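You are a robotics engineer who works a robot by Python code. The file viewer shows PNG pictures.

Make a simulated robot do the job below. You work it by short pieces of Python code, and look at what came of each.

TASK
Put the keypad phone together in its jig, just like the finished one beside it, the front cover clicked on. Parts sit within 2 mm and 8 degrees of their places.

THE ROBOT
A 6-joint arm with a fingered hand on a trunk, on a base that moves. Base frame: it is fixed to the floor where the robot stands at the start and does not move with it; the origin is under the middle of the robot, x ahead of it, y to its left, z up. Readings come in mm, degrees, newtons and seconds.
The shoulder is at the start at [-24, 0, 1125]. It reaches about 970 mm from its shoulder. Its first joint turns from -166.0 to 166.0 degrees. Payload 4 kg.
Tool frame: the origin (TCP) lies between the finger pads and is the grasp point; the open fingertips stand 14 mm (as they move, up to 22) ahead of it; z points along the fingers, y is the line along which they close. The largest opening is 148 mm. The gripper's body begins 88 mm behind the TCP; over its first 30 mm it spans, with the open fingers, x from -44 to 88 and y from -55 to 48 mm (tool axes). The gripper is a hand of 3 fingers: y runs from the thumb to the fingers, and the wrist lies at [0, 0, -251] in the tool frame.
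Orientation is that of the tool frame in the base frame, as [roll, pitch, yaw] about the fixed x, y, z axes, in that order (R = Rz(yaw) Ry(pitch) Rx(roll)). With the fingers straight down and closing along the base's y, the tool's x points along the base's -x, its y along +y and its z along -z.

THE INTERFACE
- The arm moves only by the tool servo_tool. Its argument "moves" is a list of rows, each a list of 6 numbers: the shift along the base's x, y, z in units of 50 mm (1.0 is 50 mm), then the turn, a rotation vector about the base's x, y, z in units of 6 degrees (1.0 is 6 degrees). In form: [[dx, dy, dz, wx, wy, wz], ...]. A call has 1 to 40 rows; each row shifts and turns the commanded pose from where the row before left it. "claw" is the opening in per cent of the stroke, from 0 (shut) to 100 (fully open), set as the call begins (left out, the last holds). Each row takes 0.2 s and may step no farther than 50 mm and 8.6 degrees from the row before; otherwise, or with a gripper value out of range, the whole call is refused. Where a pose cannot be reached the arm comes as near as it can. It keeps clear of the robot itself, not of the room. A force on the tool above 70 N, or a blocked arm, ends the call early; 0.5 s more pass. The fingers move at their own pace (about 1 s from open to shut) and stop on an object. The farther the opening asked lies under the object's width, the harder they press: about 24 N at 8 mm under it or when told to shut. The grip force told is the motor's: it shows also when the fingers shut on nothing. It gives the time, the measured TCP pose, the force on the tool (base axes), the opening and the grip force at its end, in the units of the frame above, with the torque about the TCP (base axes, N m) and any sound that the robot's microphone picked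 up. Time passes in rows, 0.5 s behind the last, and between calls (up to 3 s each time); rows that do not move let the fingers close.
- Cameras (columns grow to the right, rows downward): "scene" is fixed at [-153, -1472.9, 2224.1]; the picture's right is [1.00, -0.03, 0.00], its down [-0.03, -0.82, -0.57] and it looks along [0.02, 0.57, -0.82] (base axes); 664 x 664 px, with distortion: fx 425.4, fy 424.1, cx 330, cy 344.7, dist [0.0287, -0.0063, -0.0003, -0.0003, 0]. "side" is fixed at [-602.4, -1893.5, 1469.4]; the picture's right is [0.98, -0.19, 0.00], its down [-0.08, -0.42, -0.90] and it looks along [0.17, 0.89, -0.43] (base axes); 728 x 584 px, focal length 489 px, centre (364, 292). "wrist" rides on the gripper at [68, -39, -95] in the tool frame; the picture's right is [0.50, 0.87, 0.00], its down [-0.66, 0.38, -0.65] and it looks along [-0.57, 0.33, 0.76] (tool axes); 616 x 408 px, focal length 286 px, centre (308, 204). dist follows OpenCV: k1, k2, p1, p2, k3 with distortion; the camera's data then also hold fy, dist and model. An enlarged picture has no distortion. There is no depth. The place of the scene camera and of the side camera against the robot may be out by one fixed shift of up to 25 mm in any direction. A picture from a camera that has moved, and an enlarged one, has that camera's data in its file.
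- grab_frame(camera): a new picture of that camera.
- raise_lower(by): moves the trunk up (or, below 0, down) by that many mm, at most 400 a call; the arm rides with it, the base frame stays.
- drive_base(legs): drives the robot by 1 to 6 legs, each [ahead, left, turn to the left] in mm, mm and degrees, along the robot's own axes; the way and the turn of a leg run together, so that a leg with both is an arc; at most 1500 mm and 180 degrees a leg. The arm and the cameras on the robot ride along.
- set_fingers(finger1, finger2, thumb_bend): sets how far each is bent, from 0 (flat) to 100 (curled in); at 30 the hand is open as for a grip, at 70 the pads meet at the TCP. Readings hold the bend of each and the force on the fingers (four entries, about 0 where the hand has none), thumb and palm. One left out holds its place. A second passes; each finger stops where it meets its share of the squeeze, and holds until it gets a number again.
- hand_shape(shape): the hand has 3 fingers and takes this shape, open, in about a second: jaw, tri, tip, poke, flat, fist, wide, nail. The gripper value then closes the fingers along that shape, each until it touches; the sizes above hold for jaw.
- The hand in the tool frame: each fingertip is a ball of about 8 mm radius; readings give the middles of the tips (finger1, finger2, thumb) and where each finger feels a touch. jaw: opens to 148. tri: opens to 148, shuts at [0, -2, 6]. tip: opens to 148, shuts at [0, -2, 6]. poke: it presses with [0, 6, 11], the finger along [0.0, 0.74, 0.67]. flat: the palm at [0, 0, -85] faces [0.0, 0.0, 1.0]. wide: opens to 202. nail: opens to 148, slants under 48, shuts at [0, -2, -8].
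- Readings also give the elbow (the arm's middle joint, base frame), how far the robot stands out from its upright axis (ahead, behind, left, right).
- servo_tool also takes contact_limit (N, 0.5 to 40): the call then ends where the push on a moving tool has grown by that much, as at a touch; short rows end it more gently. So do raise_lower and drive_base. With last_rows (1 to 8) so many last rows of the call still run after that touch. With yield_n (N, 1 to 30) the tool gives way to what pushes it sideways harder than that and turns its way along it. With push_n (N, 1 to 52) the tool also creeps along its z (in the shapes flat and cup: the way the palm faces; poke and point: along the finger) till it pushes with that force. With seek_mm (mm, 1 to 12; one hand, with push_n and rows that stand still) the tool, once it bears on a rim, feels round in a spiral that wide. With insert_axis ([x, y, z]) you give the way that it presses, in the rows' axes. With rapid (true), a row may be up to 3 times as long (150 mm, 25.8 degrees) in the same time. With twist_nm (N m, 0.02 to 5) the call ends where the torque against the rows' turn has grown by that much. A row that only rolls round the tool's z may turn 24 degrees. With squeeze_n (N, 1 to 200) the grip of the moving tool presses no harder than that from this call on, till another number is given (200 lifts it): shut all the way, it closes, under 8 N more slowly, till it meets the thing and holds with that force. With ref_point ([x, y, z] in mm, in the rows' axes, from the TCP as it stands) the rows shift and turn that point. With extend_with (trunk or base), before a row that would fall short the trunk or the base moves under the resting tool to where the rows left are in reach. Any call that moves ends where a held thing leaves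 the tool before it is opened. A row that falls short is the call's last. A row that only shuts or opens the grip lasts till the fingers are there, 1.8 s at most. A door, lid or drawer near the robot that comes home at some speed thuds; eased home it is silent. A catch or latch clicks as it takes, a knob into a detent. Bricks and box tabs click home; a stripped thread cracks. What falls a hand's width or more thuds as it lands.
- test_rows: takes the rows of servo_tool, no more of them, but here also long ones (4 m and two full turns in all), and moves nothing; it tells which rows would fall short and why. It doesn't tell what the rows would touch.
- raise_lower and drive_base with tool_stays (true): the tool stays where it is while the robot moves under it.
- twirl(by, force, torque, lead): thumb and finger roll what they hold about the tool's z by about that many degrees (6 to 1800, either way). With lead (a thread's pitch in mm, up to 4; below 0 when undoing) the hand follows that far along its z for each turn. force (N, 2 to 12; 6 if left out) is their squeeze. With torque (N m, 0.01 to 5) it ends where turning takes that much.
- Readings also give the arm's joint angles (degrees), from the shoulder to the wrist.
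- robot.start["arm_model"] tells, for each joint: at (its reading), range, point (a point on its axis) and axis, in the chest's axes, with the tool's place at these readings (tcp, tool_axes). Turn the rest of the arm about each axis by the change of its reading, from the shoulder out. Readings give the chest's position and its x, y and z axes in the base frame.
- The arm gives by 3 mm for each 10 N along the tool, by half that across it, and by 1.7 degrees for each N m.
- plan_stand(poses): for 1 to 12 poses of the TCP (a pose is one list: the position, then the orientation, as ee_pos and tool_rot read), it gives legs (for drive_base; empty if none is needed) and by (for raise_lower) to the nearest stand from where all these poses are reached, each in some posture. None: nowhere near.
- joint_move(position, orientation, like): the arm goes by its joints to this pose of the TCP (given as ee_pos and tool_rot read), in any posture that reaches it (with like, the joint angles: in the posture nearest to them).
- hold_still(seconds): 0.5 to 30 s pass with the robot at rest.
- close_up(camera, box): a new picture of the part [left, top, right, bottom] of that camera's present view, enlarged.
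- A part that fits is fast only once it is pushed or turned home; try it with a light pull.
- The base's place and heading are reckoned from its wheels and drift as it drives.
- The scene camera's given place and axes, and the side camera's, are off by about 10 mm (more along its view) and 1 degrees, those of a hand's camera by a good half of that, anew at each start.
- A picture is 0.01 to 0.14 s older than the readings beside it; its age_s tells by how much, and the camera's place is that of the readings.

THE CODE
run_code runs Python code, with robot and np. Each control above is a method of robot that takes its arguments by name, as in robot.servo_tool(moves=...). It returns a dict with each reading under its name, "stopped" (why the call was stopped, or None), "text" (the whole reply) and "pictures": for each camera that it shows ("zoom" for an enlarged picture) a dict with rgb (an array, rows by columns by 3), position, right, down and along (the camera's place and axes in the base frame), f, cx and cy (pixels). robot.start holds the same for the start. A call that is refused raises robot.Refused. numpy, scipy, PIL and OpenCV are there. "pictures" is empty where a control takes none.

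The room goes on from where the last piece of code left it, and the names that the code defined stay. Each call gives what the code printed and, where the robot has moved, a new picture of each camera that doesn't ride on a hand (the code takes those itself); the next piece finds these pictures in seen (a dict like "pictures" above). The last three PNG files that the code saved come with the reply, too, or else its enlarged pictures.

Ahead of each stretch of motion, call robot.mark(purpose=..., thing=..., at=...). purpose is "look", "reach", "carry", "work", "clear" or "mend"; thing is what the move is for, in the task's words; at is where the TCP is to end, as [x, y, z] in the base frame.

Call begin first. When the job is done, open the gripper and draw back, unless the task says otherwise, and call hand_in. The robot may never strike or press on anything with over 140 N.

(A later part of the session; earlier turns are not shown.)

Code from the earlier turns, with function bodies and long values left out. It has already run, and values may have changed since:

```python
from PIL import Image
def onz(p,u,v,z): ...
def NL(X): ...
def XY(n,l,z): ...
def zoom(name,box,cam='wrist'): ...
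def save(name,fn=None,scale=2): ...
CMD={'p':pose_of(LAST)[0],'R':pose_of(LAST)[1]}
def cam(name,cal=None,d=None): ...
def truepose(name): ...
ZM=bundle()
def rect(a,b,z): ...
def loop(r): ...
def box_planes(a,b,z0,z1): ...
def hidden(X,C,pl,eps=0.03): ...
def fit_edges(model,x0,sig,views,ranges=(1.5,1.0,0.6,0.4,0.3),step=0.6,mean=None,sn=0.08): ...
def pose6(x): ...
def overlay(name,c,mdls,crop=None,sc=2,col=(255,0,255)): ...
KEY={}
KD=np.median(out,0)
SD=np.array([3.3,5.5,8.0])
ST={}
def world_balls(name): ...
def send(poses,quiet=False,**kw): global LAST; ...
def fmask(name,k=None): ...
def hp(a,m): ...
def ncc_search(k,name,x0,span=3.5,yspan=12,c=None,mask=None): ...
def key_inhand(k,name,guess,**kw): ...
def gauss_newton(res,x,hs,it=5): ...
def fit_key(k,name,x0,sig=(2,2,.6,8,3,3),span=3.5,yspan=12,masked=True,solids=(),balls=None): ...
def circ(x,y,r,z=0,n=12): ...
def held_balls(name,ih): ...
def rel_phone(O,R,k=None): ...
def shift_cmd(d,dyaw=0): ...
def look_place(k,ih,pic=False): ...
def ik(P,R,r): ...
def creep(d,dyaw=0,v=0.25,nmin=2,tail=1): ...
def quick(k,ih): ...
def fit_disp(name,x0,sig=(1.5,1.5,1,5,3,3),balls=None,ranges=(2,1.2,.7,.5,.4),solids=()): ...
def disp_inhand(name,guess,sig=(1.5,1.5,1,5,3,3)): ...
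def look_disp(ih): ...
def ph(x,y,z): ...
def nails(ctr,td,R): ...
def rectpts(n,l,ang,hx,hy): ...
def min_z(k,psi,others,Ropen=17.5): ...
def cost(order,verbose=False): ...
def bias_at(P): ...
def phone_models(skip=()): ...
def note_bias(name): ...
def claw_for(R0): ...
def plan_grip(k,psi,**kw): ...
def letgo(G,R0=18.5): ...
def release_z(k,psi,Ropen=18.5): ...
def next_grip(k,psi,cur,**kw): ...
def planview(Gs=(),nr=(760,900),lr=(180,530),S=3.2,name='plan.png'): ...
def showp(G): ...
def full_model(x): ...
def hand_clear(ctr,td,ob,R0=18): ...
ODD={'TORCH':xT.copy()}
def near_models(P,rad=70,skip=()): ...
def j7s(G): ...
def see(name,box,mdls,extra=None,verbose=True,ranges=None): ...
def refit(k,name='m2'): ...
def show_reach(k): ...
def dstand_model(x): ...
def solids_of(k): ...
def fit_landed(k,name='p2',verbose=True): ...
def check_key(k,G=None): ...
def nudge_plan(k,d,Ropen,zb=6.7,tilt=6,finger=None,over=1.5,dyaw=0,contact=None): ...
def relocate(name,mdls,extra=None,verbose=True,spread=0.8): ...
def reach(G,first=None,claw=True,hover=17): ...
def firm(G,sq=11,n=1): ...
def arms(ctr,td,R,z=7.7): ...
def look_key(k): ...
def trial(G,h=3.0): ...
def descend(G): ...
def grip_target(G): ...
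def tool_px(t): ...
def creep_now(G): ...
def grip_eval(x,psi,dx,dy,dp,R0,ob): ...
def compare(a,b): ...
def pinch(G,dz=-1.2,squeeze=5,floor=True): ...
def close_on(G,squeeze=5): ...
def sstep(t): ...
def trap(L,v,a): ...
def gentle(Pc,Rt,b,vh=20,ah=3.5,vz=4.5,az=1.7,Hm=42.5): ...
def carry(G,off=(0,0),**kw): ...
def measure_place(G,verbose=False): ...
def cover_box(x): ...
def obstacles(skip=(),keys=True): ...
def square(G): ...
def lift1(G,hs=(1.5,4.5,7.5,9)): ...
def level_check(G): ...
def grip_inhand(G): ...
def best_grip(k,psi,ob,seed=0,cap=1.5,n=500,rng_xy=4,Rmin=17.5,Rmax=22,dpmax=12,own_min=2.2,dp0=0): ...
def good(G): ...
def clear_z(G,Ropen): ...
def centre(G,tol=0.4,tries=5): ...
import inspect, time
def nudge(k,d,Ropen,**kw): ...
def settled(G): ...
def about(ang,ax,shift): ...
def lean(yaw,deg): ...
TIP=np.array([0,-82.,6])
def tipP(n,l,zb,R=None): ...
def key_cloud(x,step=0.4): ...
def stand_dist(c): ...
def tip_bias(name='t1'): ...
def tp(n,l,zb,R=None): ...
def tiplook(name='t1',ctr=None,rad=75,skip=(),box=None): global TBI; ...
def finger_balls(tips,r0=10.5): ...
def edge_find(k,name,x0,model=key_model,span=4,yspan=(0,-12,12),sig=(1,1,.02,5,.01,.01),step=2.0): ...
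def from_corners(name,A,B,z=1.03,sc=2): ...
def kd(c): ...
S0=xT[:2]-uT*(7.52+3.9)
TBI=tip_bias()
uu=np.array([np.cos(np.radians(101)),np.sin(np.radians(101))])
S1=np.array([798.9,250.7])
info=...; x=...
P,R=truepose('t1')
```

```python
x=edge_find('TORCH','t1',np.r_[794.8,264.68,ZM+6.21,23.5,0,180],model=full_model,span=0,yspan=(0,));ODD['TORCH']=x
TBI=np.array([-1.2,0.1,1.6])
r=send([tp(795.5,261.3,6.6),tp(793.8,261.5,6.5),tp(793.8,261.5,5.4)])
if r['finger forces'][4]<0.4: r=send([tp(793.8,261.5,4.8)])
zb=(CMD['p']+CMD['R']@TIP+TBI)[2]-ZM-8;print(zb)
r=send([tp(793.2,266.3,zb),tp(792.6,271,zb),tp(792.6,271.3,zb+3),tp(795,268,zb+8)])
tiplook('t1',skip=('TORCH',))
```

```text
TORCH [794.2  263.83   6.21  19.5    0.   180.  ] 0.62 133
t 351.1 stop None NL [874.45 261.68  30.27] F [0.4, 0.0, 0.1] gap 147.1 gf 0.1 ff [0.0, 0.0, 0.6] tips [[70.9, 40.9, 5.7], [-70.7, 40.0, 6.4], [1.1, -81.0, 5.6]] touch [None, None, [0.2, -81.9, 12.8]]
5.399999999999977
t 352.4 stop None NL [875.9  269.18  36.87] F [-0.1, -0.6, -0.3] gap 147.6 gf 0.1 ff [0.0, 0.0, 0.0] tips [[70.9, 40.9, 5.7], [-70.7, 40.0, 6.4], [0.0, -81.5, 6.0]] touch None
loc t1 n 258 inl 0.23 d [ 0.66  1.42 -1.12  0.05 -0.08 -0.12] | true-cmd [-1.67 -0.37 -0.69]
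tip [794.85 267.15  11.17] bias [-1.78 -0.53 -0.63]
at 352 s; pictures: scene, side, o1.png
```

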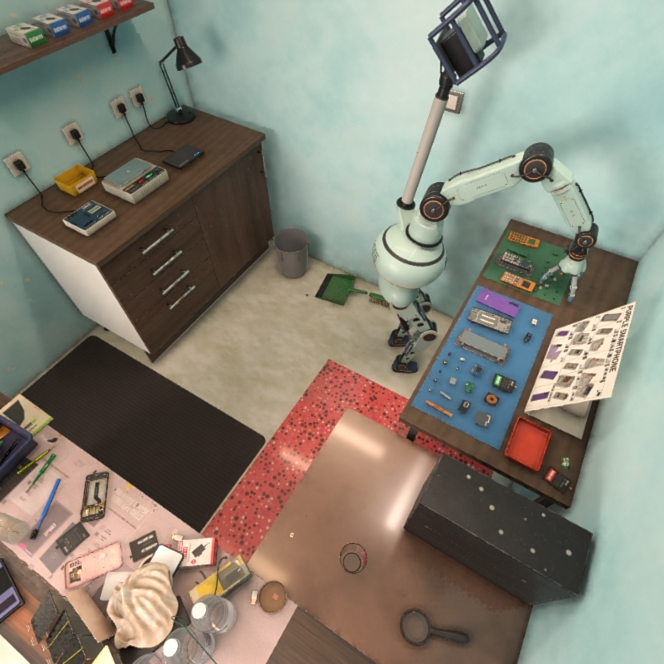

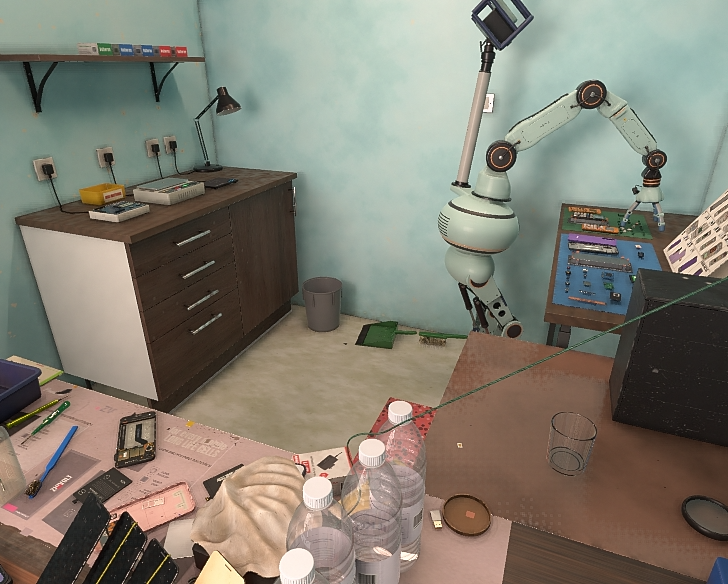

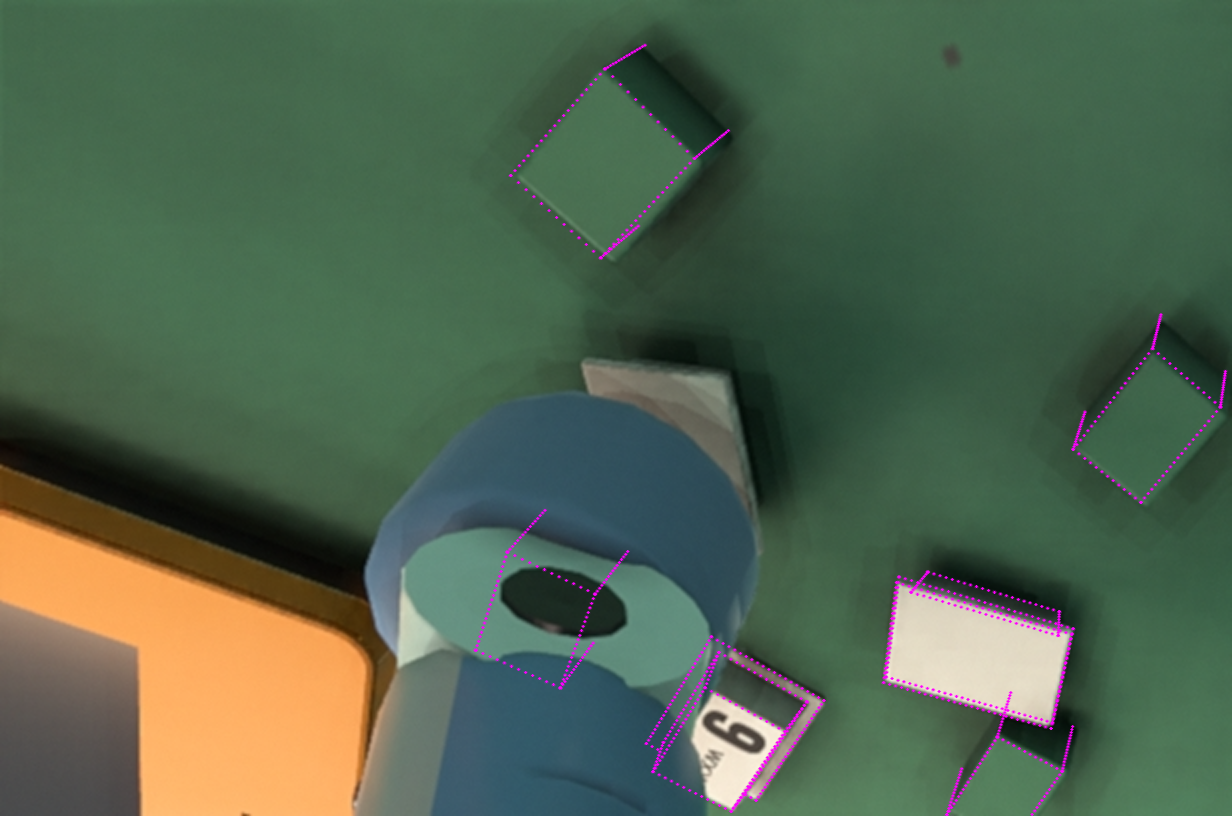

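```python
x0=from_corners('t1',(583,360),(728,371),z=6.21);print(x0)
x=edge_find('TORCH','t1',np.r_[x0[:2],ZM+6.21,x0[3],0,180],model=full_model,span=0,yspan=(0,));ODD['TORCH']=x;KEY['TORCH']=np.r_[x[:2],ZM,x[3],0,0]
RT=6.8
def tipshape(n,l,zb,yaw=57):
    """points on the nail plate; ball centre"""
    c=np.array([n,l,zb+0.15+RT]);a=np.radians(yaw-57+180);u=np.array([np.cos(a),np.sin(a),0]);v=np.array([-u[1],u[0],0])
    return c,np.array([c+u*(5.7+0.5*h)+v*w+[0,0,h-RT] for h in np.linspace(0,7,8) for w in np.linspace(-5,5,11)])
def kd(n,l,zb,yaw=57):
    c,nl=tipshape(n,l,zb,yaw);out={}
    for k in ('TORCH','5','9'):
        cl=key_cloud(ODD.get(k,KEY[k]));out[k]=(round(float(np.linalg.norm(cl-c,axis=1).min()-RT),1),round(float(np.linalg.norm(cl[:,None]-nl[None],axis=2).min()),1))
    out['st']=(round(float(stand_dist(c)[0]-RT),1),round(float(stand_dist(nl)[0]),1));return out
ux=np.array([np.cos(np.radians(x[3])),np.sin(np.radians(x[3]))]);uy=np.array([-ux[1],ux[0]])
for w in (0,1.5): c=x[:2]-ux*(5.29+RT+1.0)+uy*w;print('scoop start',c.round(1),kd(*c,0.3))
print('lands',(x[:2]+ux*15.4).round(1))
x5=ODD['5'];u5=np.array([np.sin(np.radians(x5[3])),-np.cos(np.radians(x5[3]))]);c=x5[:2]-u5*(7.52+RT+1);print('5 start',c.round(1),kd(*c,0.3))
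```

```text
[793.96 268.09 851.33  23.34   0.     0.  ]
TORCH [793.21 267.53   6.21  16.31   0.   180.  ] 0.53 137
scoop start [780.6 263.9] {'TORCH': (1.1, 12.8), '5': (24.0, 36.7), '9': (16.6, 24.7), 'st': (2.7, 9.2)}
scoop start [780.2 265.3] {'TORCH': (1.1, 12.8), '5': (24.4, 37.1), '9': (17.8, 25.7), 'st': (4.2, 10.3)}
lands [808.  271.9]
5 start [804.3 258.7] {'TORCH': (-1.7, 0.2), '5': (1.1, 13.7), '9': (5.8, 4.8), 'st': (8.6, 5.4)}
at 352 s; pictures: none, as the robot has not moved
```

```python
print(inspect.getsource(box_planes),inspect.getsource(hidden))
def down_model(x):
    O,R=pose6(x);return O,R,np.array(loop(rect(KD[0],KD[1],0))+loop(rect(KD[0],KD[1],KD[2]))),[box_planes(KD[0],KD[1],0,KD[2])]
c=cam('t1');a,b=[NL(onz(c,u/2,v/2,ZM+6.21))[:2] for u,v in ((729,378),(757,520))];print(np.degrees(np.arctan2(*(a-b)[::-1]))-90)
for y0 in (19,23):
    x,info=fit_edges(down_model,np.r_[793.8,267.6,ZM+6.21,y0,0,180],[1,1,.02,5,.01,.01],[('t1',c,[(truepose('t1')[0]+truepose('t1')[1]@TIP,9.5)])],ranges=(.7,.5,.3),step=.3);print(x,info)
Image.fromarray(overlay('t1',c,[down_model(x)],crop=700)).save('o1.png')
```

```text
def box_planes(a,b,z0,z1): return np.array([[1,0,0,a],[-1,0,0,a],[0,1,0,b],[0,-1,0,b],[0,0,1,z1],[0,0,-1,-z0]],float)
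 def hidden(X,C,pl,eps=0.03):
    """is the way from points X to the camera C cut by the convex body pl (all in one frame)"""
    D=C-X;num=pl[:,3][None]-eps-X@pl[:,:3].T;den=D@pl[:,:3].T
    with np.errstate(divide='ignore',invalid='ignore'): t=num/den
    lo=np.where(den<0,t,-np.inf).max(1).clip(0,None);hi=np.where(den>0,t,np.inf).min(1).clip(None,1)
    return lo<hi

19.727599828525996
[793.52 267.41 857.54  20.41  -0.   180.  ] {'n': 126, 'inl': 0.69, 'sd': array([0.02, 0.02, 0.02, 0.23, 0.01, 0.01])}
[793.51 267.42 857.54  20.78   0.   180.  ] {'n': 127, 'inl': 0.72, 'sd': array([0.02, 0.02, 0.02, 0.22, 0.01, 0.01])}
at 352 s; pictures: o1.png
```

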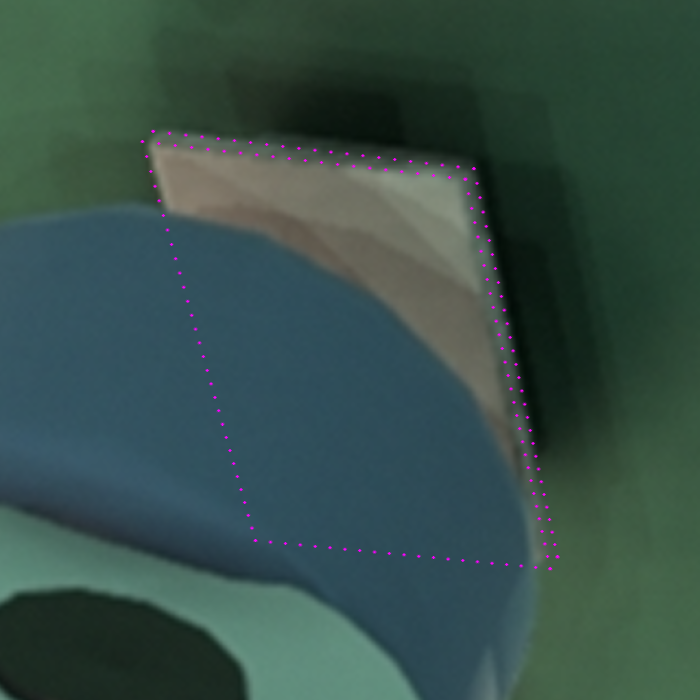

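```python
ODD['TORCH']=x;KEY['TORCH']=np.r_[x[:2],ZM,x[3],0,0]
ux=np.array([np.cos(np.radians(x[3])),np.sin(np.radians(x[3]))]);uy=np.array([-ux[1],ux[0]])
C0=x[:2]-ux*(5.29+6.75)+uy*0.2;S=C0-ux*1.8;print(S,kd(*S,0.3))
TBI=np.array([-1.2,0.1,1.3])
robot.mark(purpose='reach',thing='key TORCH, face-down',at=tipP(*S,0.4).tolist())
r=send([tp(791,266,11.5),tp(783,263.5,10.5),tp(*S,7),tp(*S,3),tp(*S,1),tp(*S,0.4)])
tiplook('t1',skip=('TORCH',))
```

```text
[780.5 262.7] {'TORCH': (1.8, 13.0), '5': (24.2, 36.9), '9': (16.0, 24.4), 'st': (1.7, 8.9)}
t 353.6 stop None NL [860.73 262.07  24.17] F [-0.9, 0.2, 1.0] gap 147.6 gf 0.1 ff [0.0, 0.1, 0.2] tips [[70.9, 40.9, 5.7], [-70.7, 40.0, 6.4], [0.0, -81.5, 6.0]] touch [None, None, [-0.3, -82.7, 13.9]]
loc t1 n 181 inl 0.27 d [ 0.43 -0.46 -0.3   0.13 -0.02 -0.45] | true-cmd [-1.23 -0.35 -0.23]
tip [780.68 262.68  -0.92] bias [-1.05 -0.01 -0.02]
at 354 s; pictures: scene, side, o1.png
```

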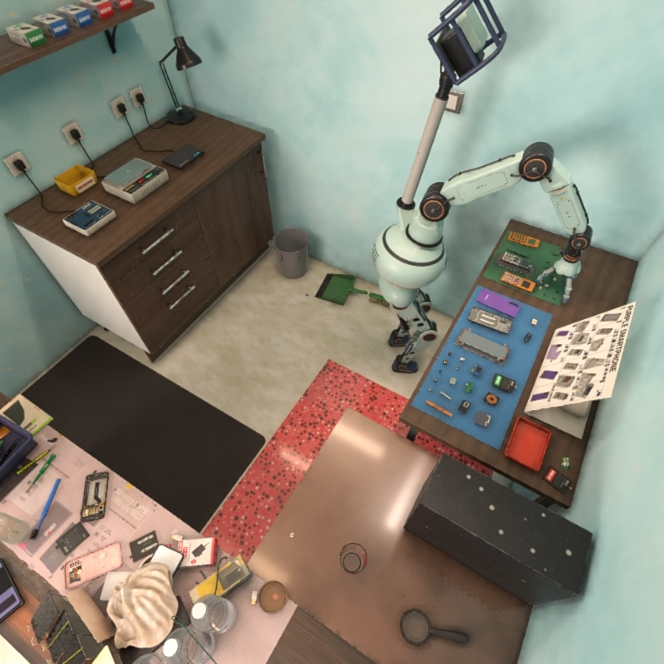

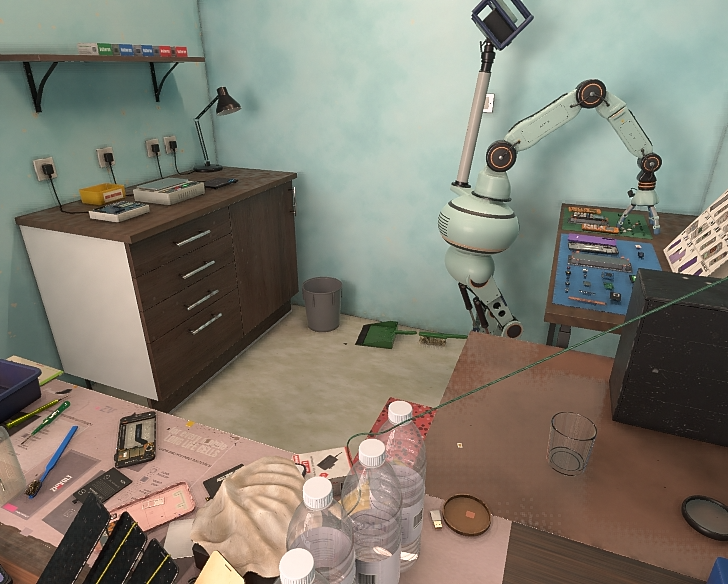

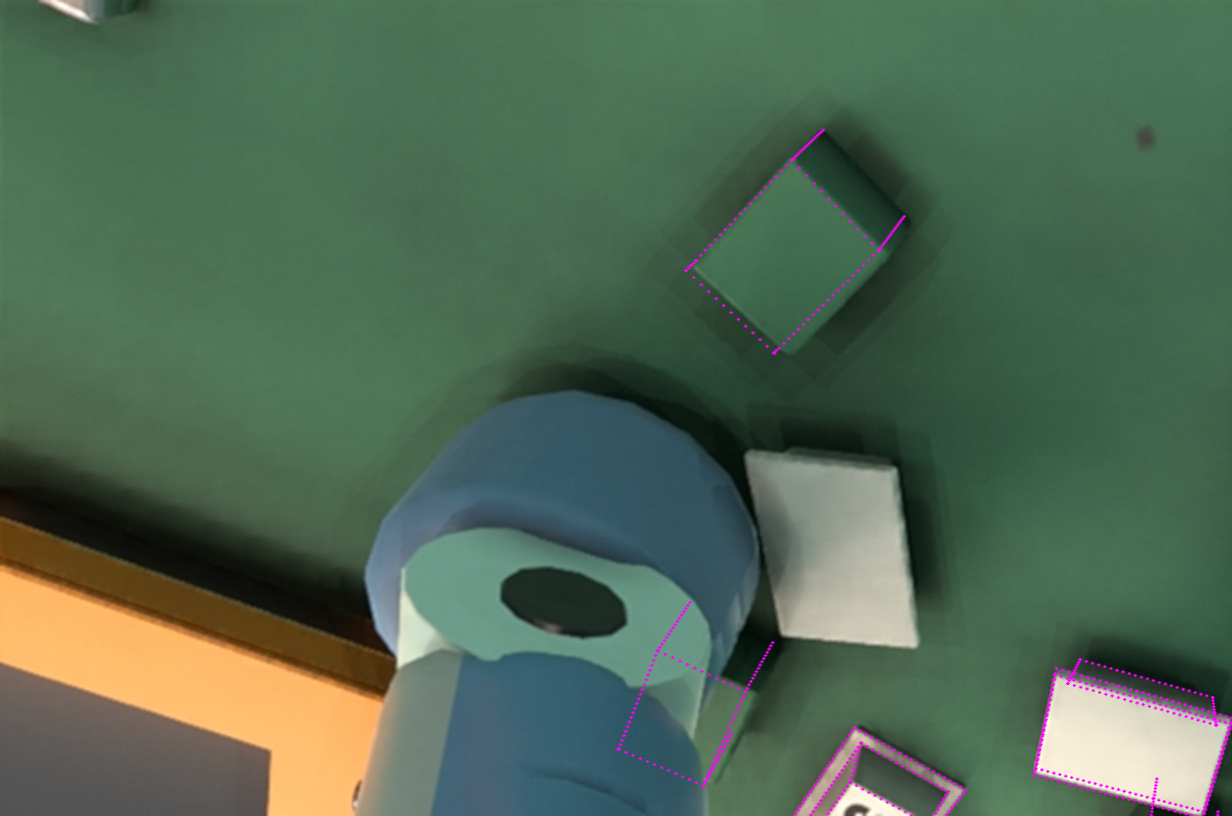

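```python
c=cam('t1');P,R=truepose('t1')
x1,info=fit_edges(down_model,ODD['TORCH'],[1,1,.02,5,.01,.01],[('t1',c,[(P+R@TIP,9.5)])],ranges=(1.5,1,.7,.5,.3),step=.3);print(x1-ODD['TORCH'],info['inl'])
t=NL(P+R@TIP)[:2];print('along',(x1[:2]-t)@ux,'across',(x1[:2]-t)@uy)
def rel(ds,dz,u,base=None):
    p0=CMD['p'] if base is None else base;return p0+XY(u[0]*ds,u[1]*ds,dz)-XY(0,0,0),CMD['R']
robot.mark(purpose='work',thing='key TORCH, rolled onto its side',at=rel(12,6,ux)[0].tolist())
r=send([rel(s,z,ux) for s,z in ((1.0,0.5),(2.6,1.9),(4.6,3.7),(6.8,5.2),(9,6.1),(11,6.5))])
tiplook('t1',skip=('TORCH',))
zoom('s1',[606,205,646,235],cam='side');save('s1',scale=1.3)
```

```text
[ 0.01  0.18 -0.01 -1.17  0.    0.  ] 0.84
along 13.746832036313593 across 0.04210831008304582
t 355.3 stop None NL [870.13 266.86  30.17] F [-0.5, 0.0, -0.8] gap 147.6 gf 0.1 ff [0.0, 0.0, 0.1] tips [[70.9, 40.9, 5.7], [-70.7, 40.0, 6.4], [0.0, -81.5, 6.0]] touch None
loc t1 n 217 inl 0.24 d [ 1.38  1.21 -0.73  0.09 -0.05 -0.12] | true-cmd [-1.02 -0.   -0.4 ]
tip [790.96 266.5    5.31] bias [-1.11 -0.08 -0.29]
at 355 s; pictures: scene, side, o1.png, s1.png
```

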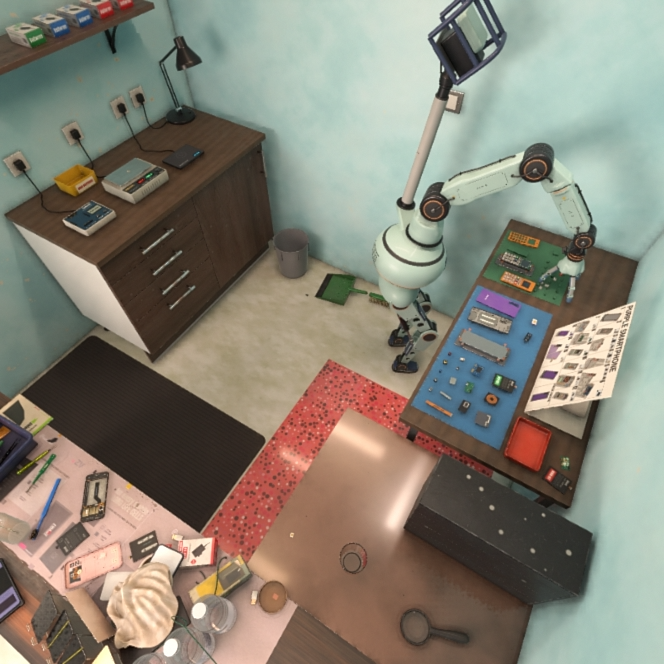

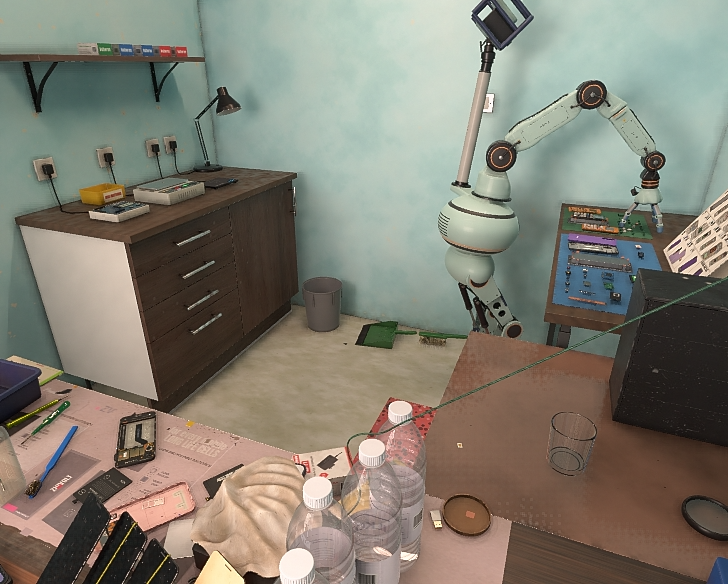

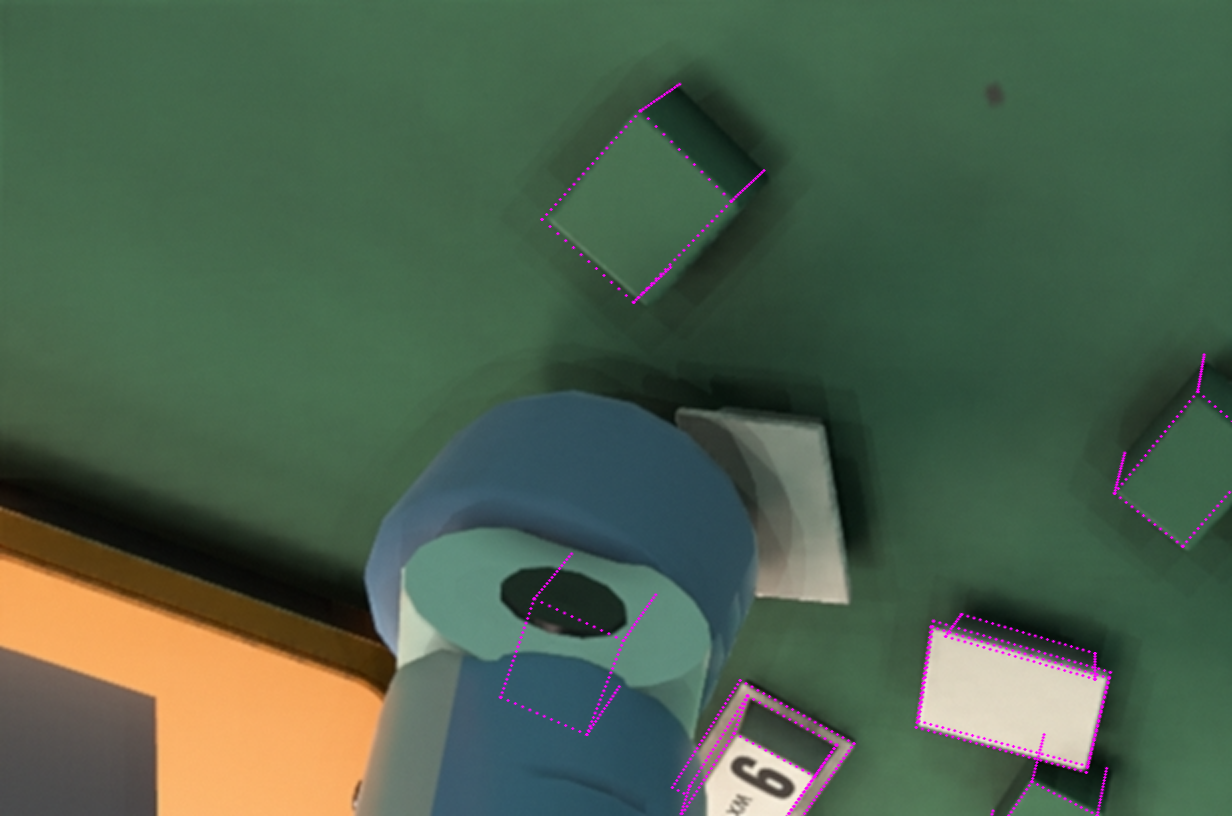

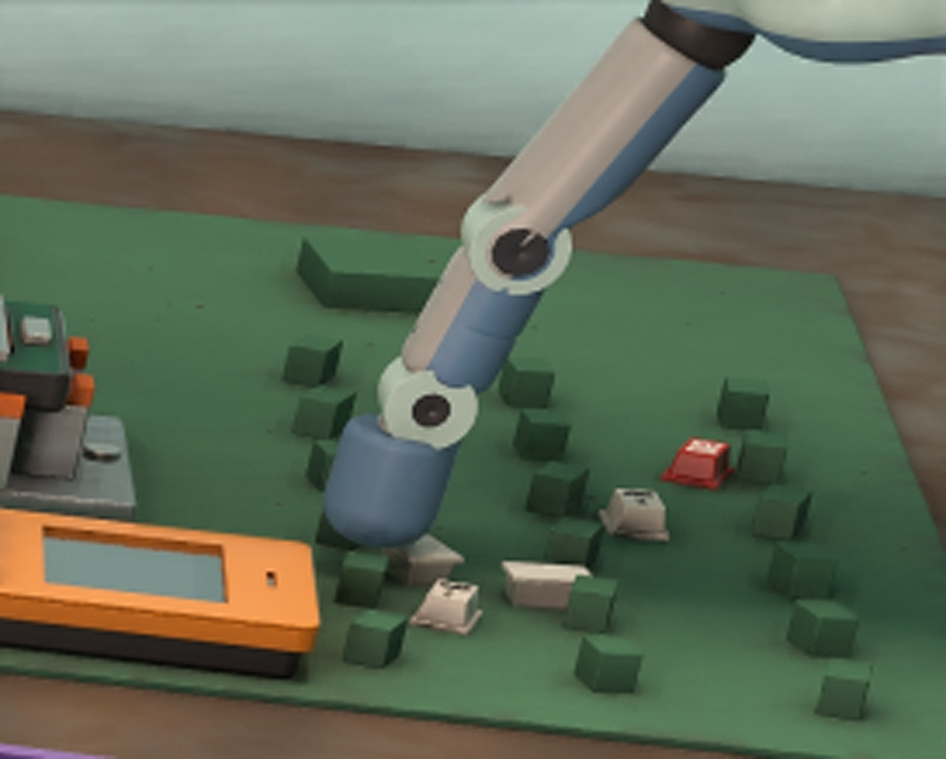

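```python
c=cam('t1');P,R=truepose('t1')
x0=from_corners('t1',(677,410),(822,419),z=6.21)
x,info=fit_edges(down_model,np.r_[x0[:2],ZM+6.21,20.5,0,180],[1,1,.02,5,.01,.01],[('t1',c,[(P+R@TIP,9.5)])],ranges=(1.0,.7,.5,.3),step=.3);print(x,info['inl'])
ODD['TORCH']=x;KEY['TORCH']=np.r_[x[:2],ZM,x[3],0,0]
ux=np.array([np.cos(np.radians(x[3])),np.sin(np.radians(x[3]))]);uy=np.array([-ux[1],ux[0]])
t=NL(P+R@TIP)[:2];print('along',(x[:2]-t)@ux,'across',(x[:2]-t)@uy,'lands',x[:2]+15.4*ux)
RT=7.2
S=x[:2]-ux*(5.29+7.1+1.2);print(S,kd(*S,0))
```

```text
[797.45 269.36 857.54  18.26   0.   180.  ] 0.72
along 7.060228274599458 across 0.6878576743143705 lands [812.08 274.19]
[784.55 265.11] {'TORCH': (1.2, 13.1), '5': (19.6, 32.9), '9': (14.5, 21.8), 'st': (3.3, 7.0)}
at 355 s; pictures: none, as the robot has not moved
```

```python
TBI=np.array([-1.1,0.0,1.3])
robot.mark(purpose='mend',thing='key TORCH, second scoop',at=tipP(*S,0).tolist())
C=S+ux*1.7
r=send([tp(*(S+ux*3),7.0),tp(*(S+ux*0.3),5.0),tp(*(S-ux*0.2),2.2),tp(*S,0.7),tp(*(S+ux*0.9),0.5),tp(*C,0.5)])
tiplook('t1',skip=('TORCH',))
c=cam('t1');P,R=truepose('t1')
x1,info=fit_edges(down_model,ODD['TORCH'],[1,1,.02,5,.01,.01],[('t1',c,[(P+R@TIP,9.5)])],ranges=(1.5,1,.7,.5,.3),step=.3);print(x1-ODD['TORCH'],info['inl'])
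t=NL(P+R@TIP)[:2];print('along',(x1[:2]-t)@ux,'across',(x1[:2]-t)@uy)
```

```text
t 356.8 stop None NL [865.12 267.42  23.37] F [0.2, 0.6, -0.4] gap 147.6 gf 0.0 ff [0.0, 0.0, 0.3] tips [[70.9, 40.9, 5.7], [-70.7, 40.0, 6.4], [0.0, -81.5, 6.0]] touch None
loc t1 n 175 inl 0.24 d [ 0.37  1.12 -0.36  0.26 -0.2  -0.19] | true-cmd [-0.24  0.73  0.04]
tip [786.44 266.64  -0.53] bias [-0.32  0.69  0.27]
[-0.29 -0.52 -0.01  0.77 -0.    0.  ] 0.37
along 10.876076847313936 across -1.2612924427627046
at 357 s; pictures: scene, side, o1.png
```

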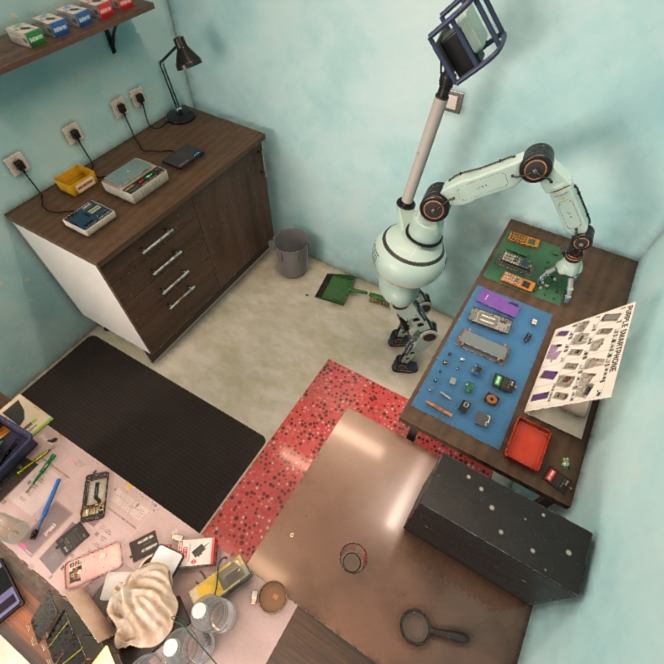

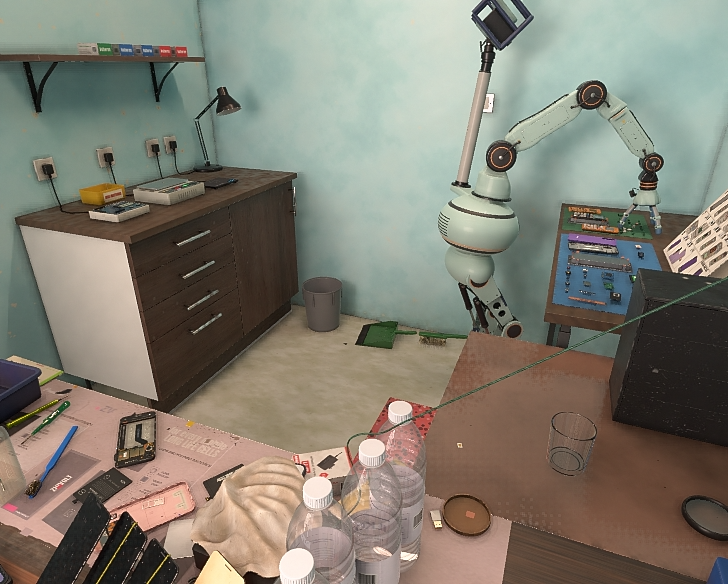

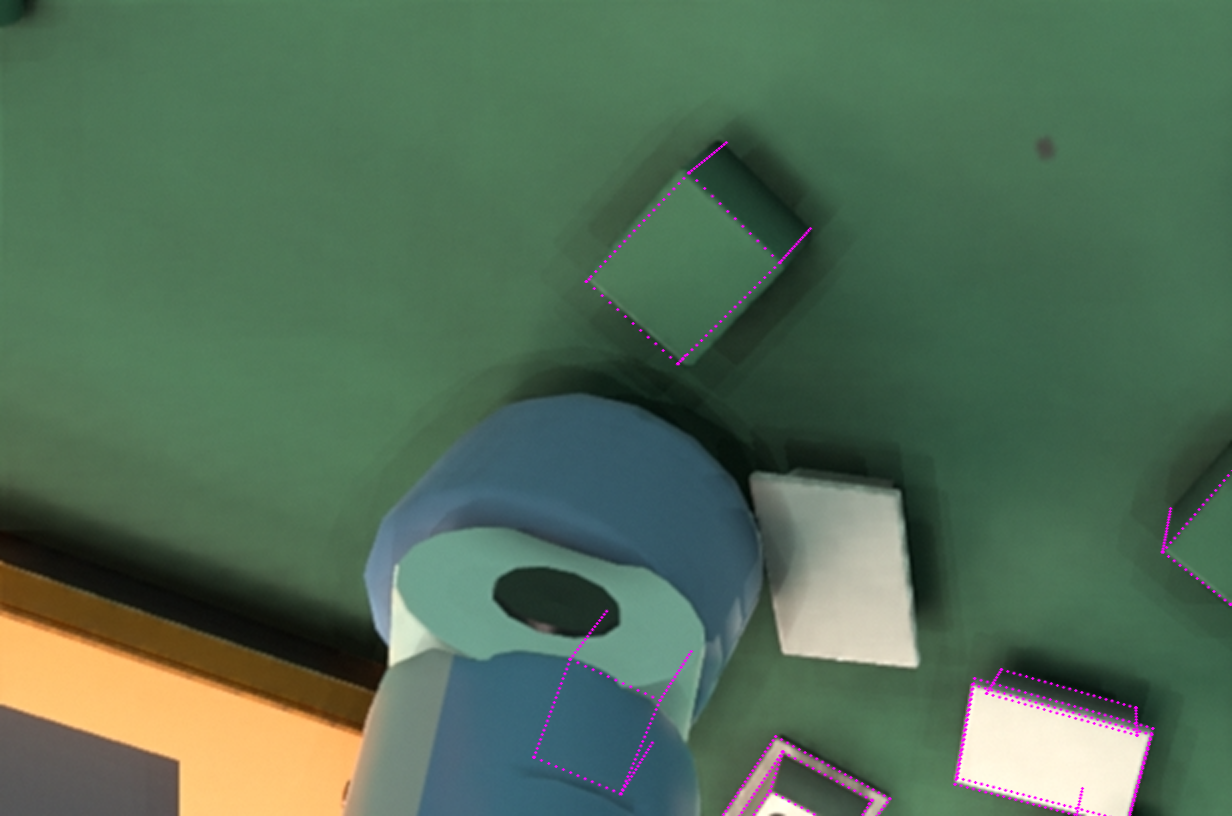

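```python
x0=from_corners('t1',(750,472),(901,489),z=6.21)
x1,info=fit_edges(down_model,np.r_[x0[:2],ZM+6.21,x0[3],0,180],[1,1,.02,5,.01,.01],[('t1',c,[(P+R@TIP,9.5)])],ranges=(1,.7,.5,.3),step=.3);print(x1-ODD['TORCH'],info['inl'])
print('along',(x1[:2]-t)@ux,'across',(x1[:2]-t)@uy)
x2,info=fit_edges(down_model,x1,[1,1,.5,5,4,4],[('t1',c,[(P+R@TIP,9.5)])],ranges=(.5,.3),step=.3);print(x2-ODD['TORCH'],info['inl'])
Image.fromarray(overlay('t1',c,[down_model(x1)],crop=600)).save('o1.png')
zoom('s1',[612,210,632,226],cam='side');save('s1',scale=1.2)
```

```text
[ 2.26  0.36 -0.01  0.83 -0.   -0.  ] 0.87
along 13.569644094376317 across -1.225556543433321
[ 2.11 -0.43 -1.45  0.21 -0.21  1.36] 0.89
at 357 s; pictures: o1.png, s1.png
```

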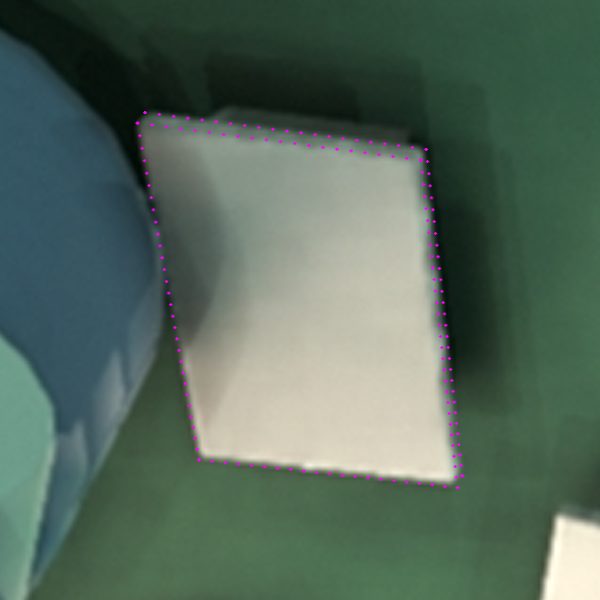

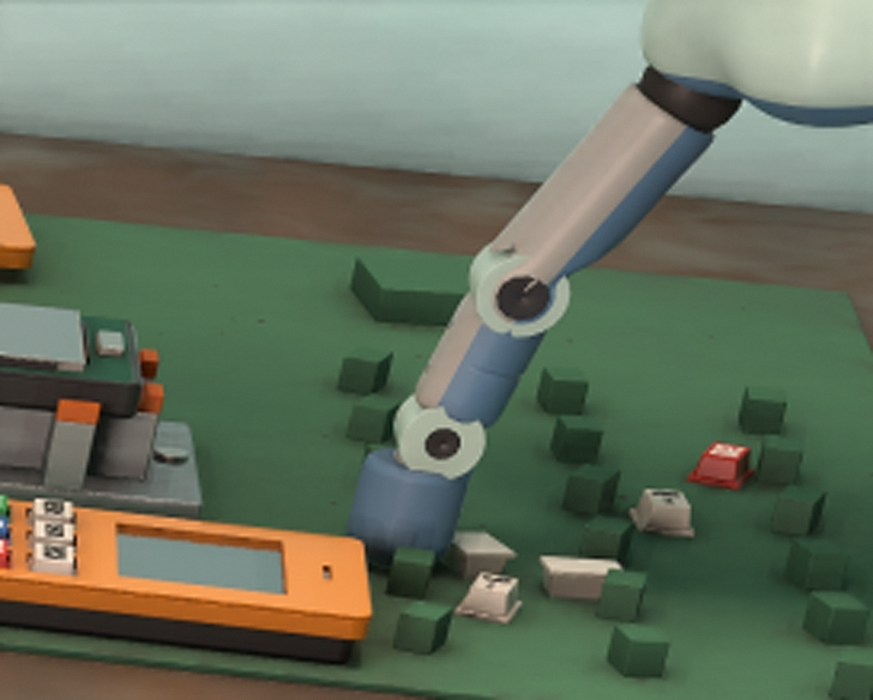

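```python
x=x1;ODD['TORCH']=x;KEY['TORCH']=np.r_[x[:2],ZM,x[3],0,0]
u=-np.array([np.cos(np.radians(x[3])),np.sin(np.radians(x[3]))]);K=x[:2].copy()
TBI=np.array([-0.9,0.2,0.0])
robot.mark(purpose='mend',thing='key TORCH, to roll it over from the top',at=tipP(*(K+u*2.6),5.5).tolist())
r=send([tp(*(K+u*s),z) for s,z in ((14.5,3),(13,8),(7,10),(0,10),(-2.5,9.3),(-0.5,7.4),(1.6,6.0),(2.6,5.3))])
tiplook('t1',skip=('TORCH',))
```

```text
t 358.9 stop None NL [877.12 269.14  28.67] F [0.1, -0.8, 0.3] gap 147.1 gf 0.0 ff [0.0, 0.1, 0.3] tips [[70.9, 40.9, 5.7], [-70.7, 40.0, 6.4], [0.0, -81.5, 6.0]] touch None
loc t1 n 211 inl 0.21 d [ 0.16  1.22  1.15  0.13 -0.11 -0.01] | true-cmd [-0.36  1.    1.22]
tip [797.23 269.51   6.77] bias [-0.57  0.75  1.47]
at 359 s; pictures: scene, side, o1.png
```

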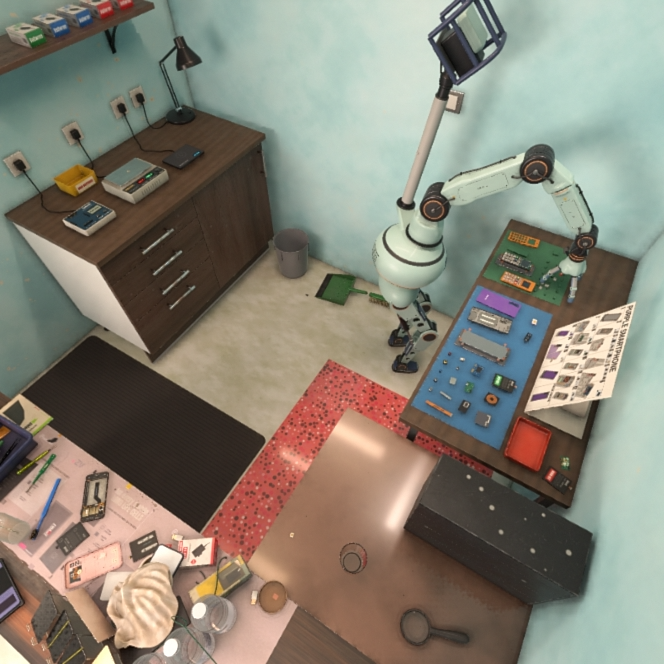

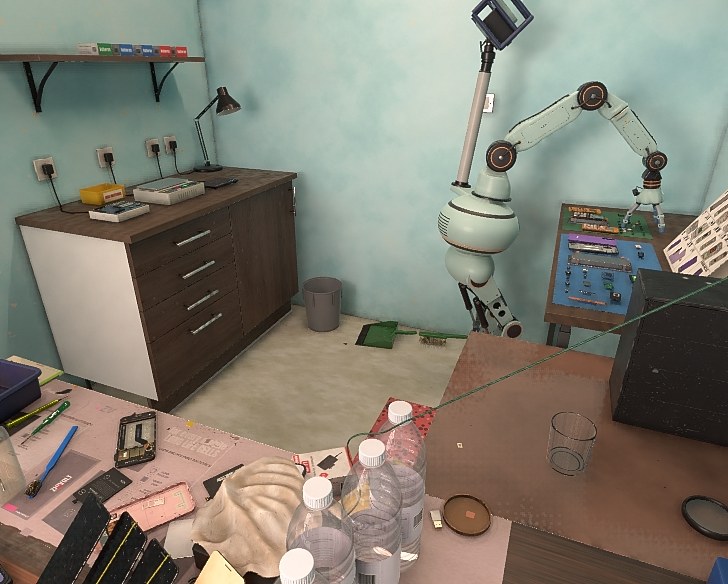

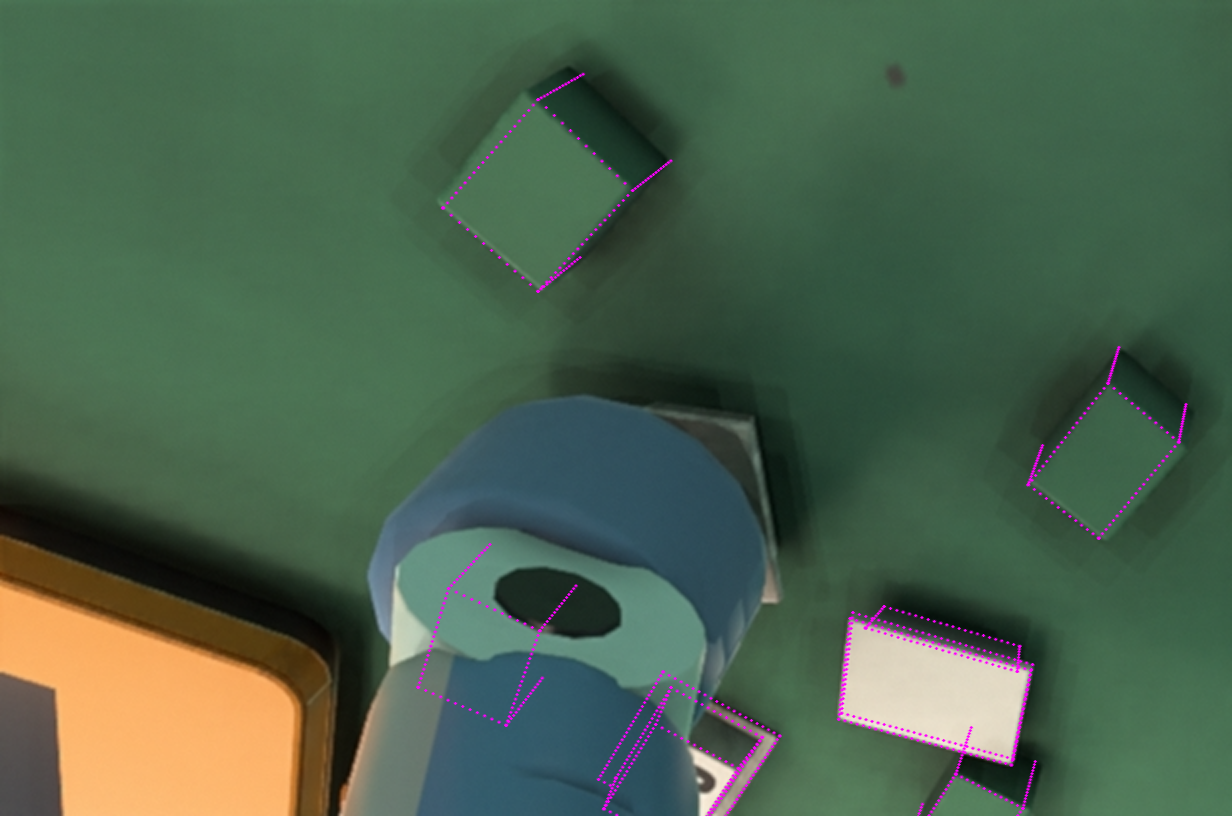

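```python
r=send([rel(0.4,-0.9,u),rel(0.6,-1.4,u)])
tiplook('t1',skip=('TORCH',))
```

```text
t 359.6 stop None NL [878.21 269.12  29.37] F [-0.9, 0.3, 0.9] gap 147.1 gf 0.0 ff [0.1, 0.1, 0.9] tips [[70.9, 40.9, 5.7], [-70.7, 40.0, 6.4], [0.0, -81.5, 6.0]] touch [None, None, [0.2, -83.1, 13.0]]
loc t1 n 196 inl 0.18 d [ 0.72  1.48 -0.33 -0.01  0.09 -0.03] | true-cmd [-0.19  0.01  0.12]
tip [797.29 268.6    4.5 ] bias [-0.44 -0.2   0.6 ]
at 360 s; pictures: scene, side, o1.png
```

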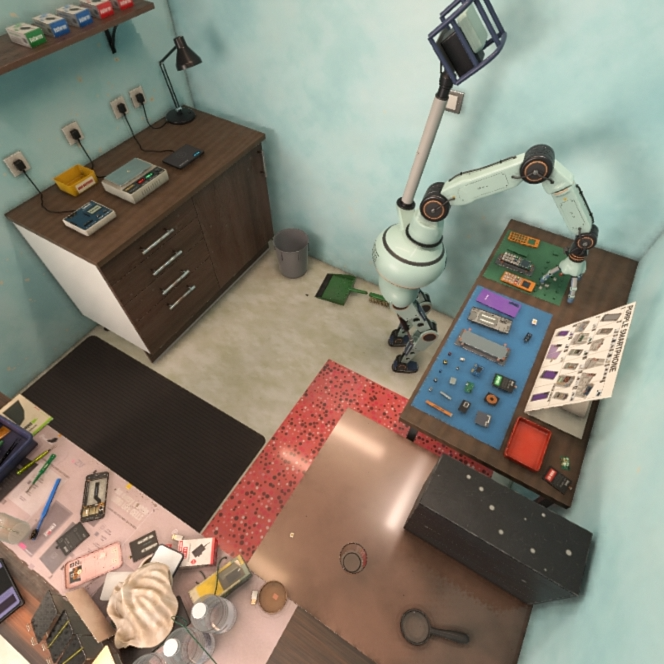

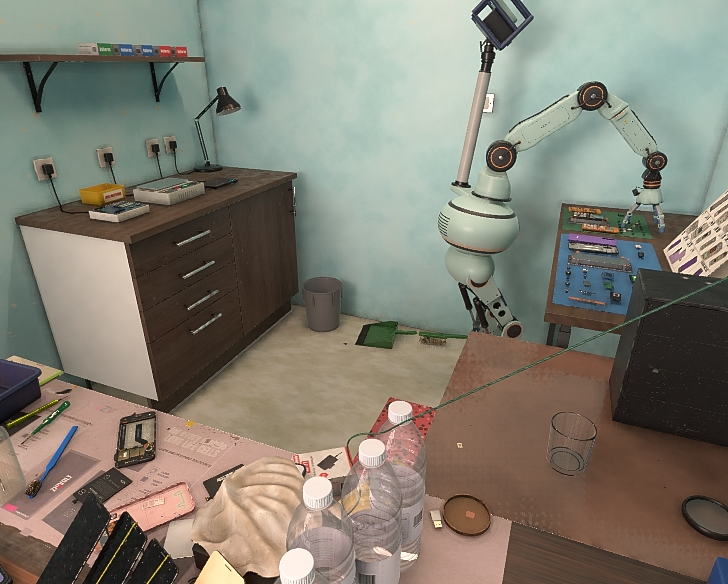

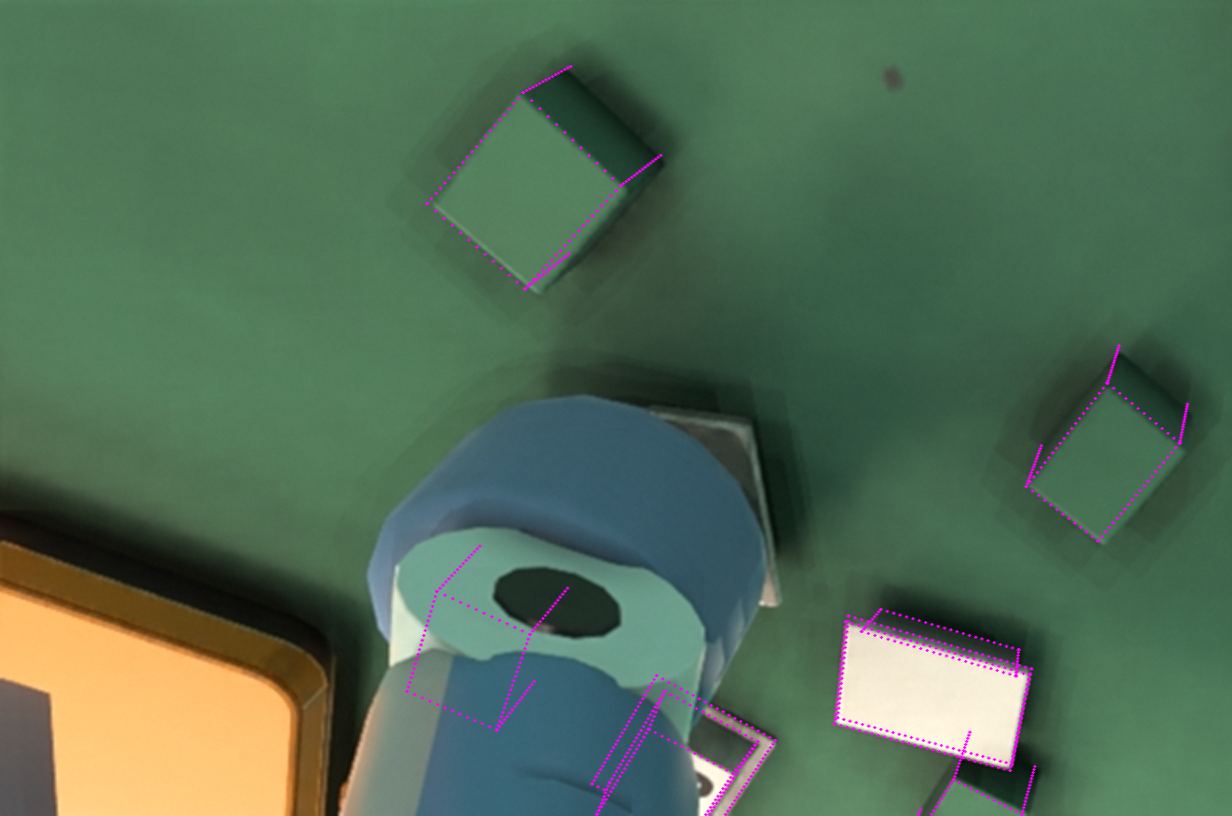

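```python
robot.mark(purpose='work',thing='key TORCH, rolled onto its side',at=rel(11,-5,u)[0].tolist())
r=send([rel(s,z,u) for s,z in ((1.4,-0.6),(3.6,-0.9),(6.0,-1.7),(8.2,-2.9),(10.0,-4.2),(11.3,-5.1))])
tiplook('t1',skip=('TORCH',))
zoom('s1',[612,210,632,226],cam='side');save('s1',scale=1.2)
```

```text
t 361.1 stop None NL [865.42 264.39  22.67] F [0.5, 0.0, 0.4] gap 146.8 gf 0.1 ff [0.0, 0.1, 0.0] tips [[70.9, 40.9, 5.7], [-70.7, 40.0, 6.4], [0.4, -81.5, 6.3]] touch None
loc t1 n 209 inl 0.24 d [ 0.37  1.08 -0.64  0.12 -0.05 -0.3 ] | true-cmd [-1.03 -0.49  0.11]
tip [786.24 264.44  -0.9 ] bias [-1.   -0.38  0.3 ]
at 361 s; pictures: scene, side, o1.png, s1.png
```

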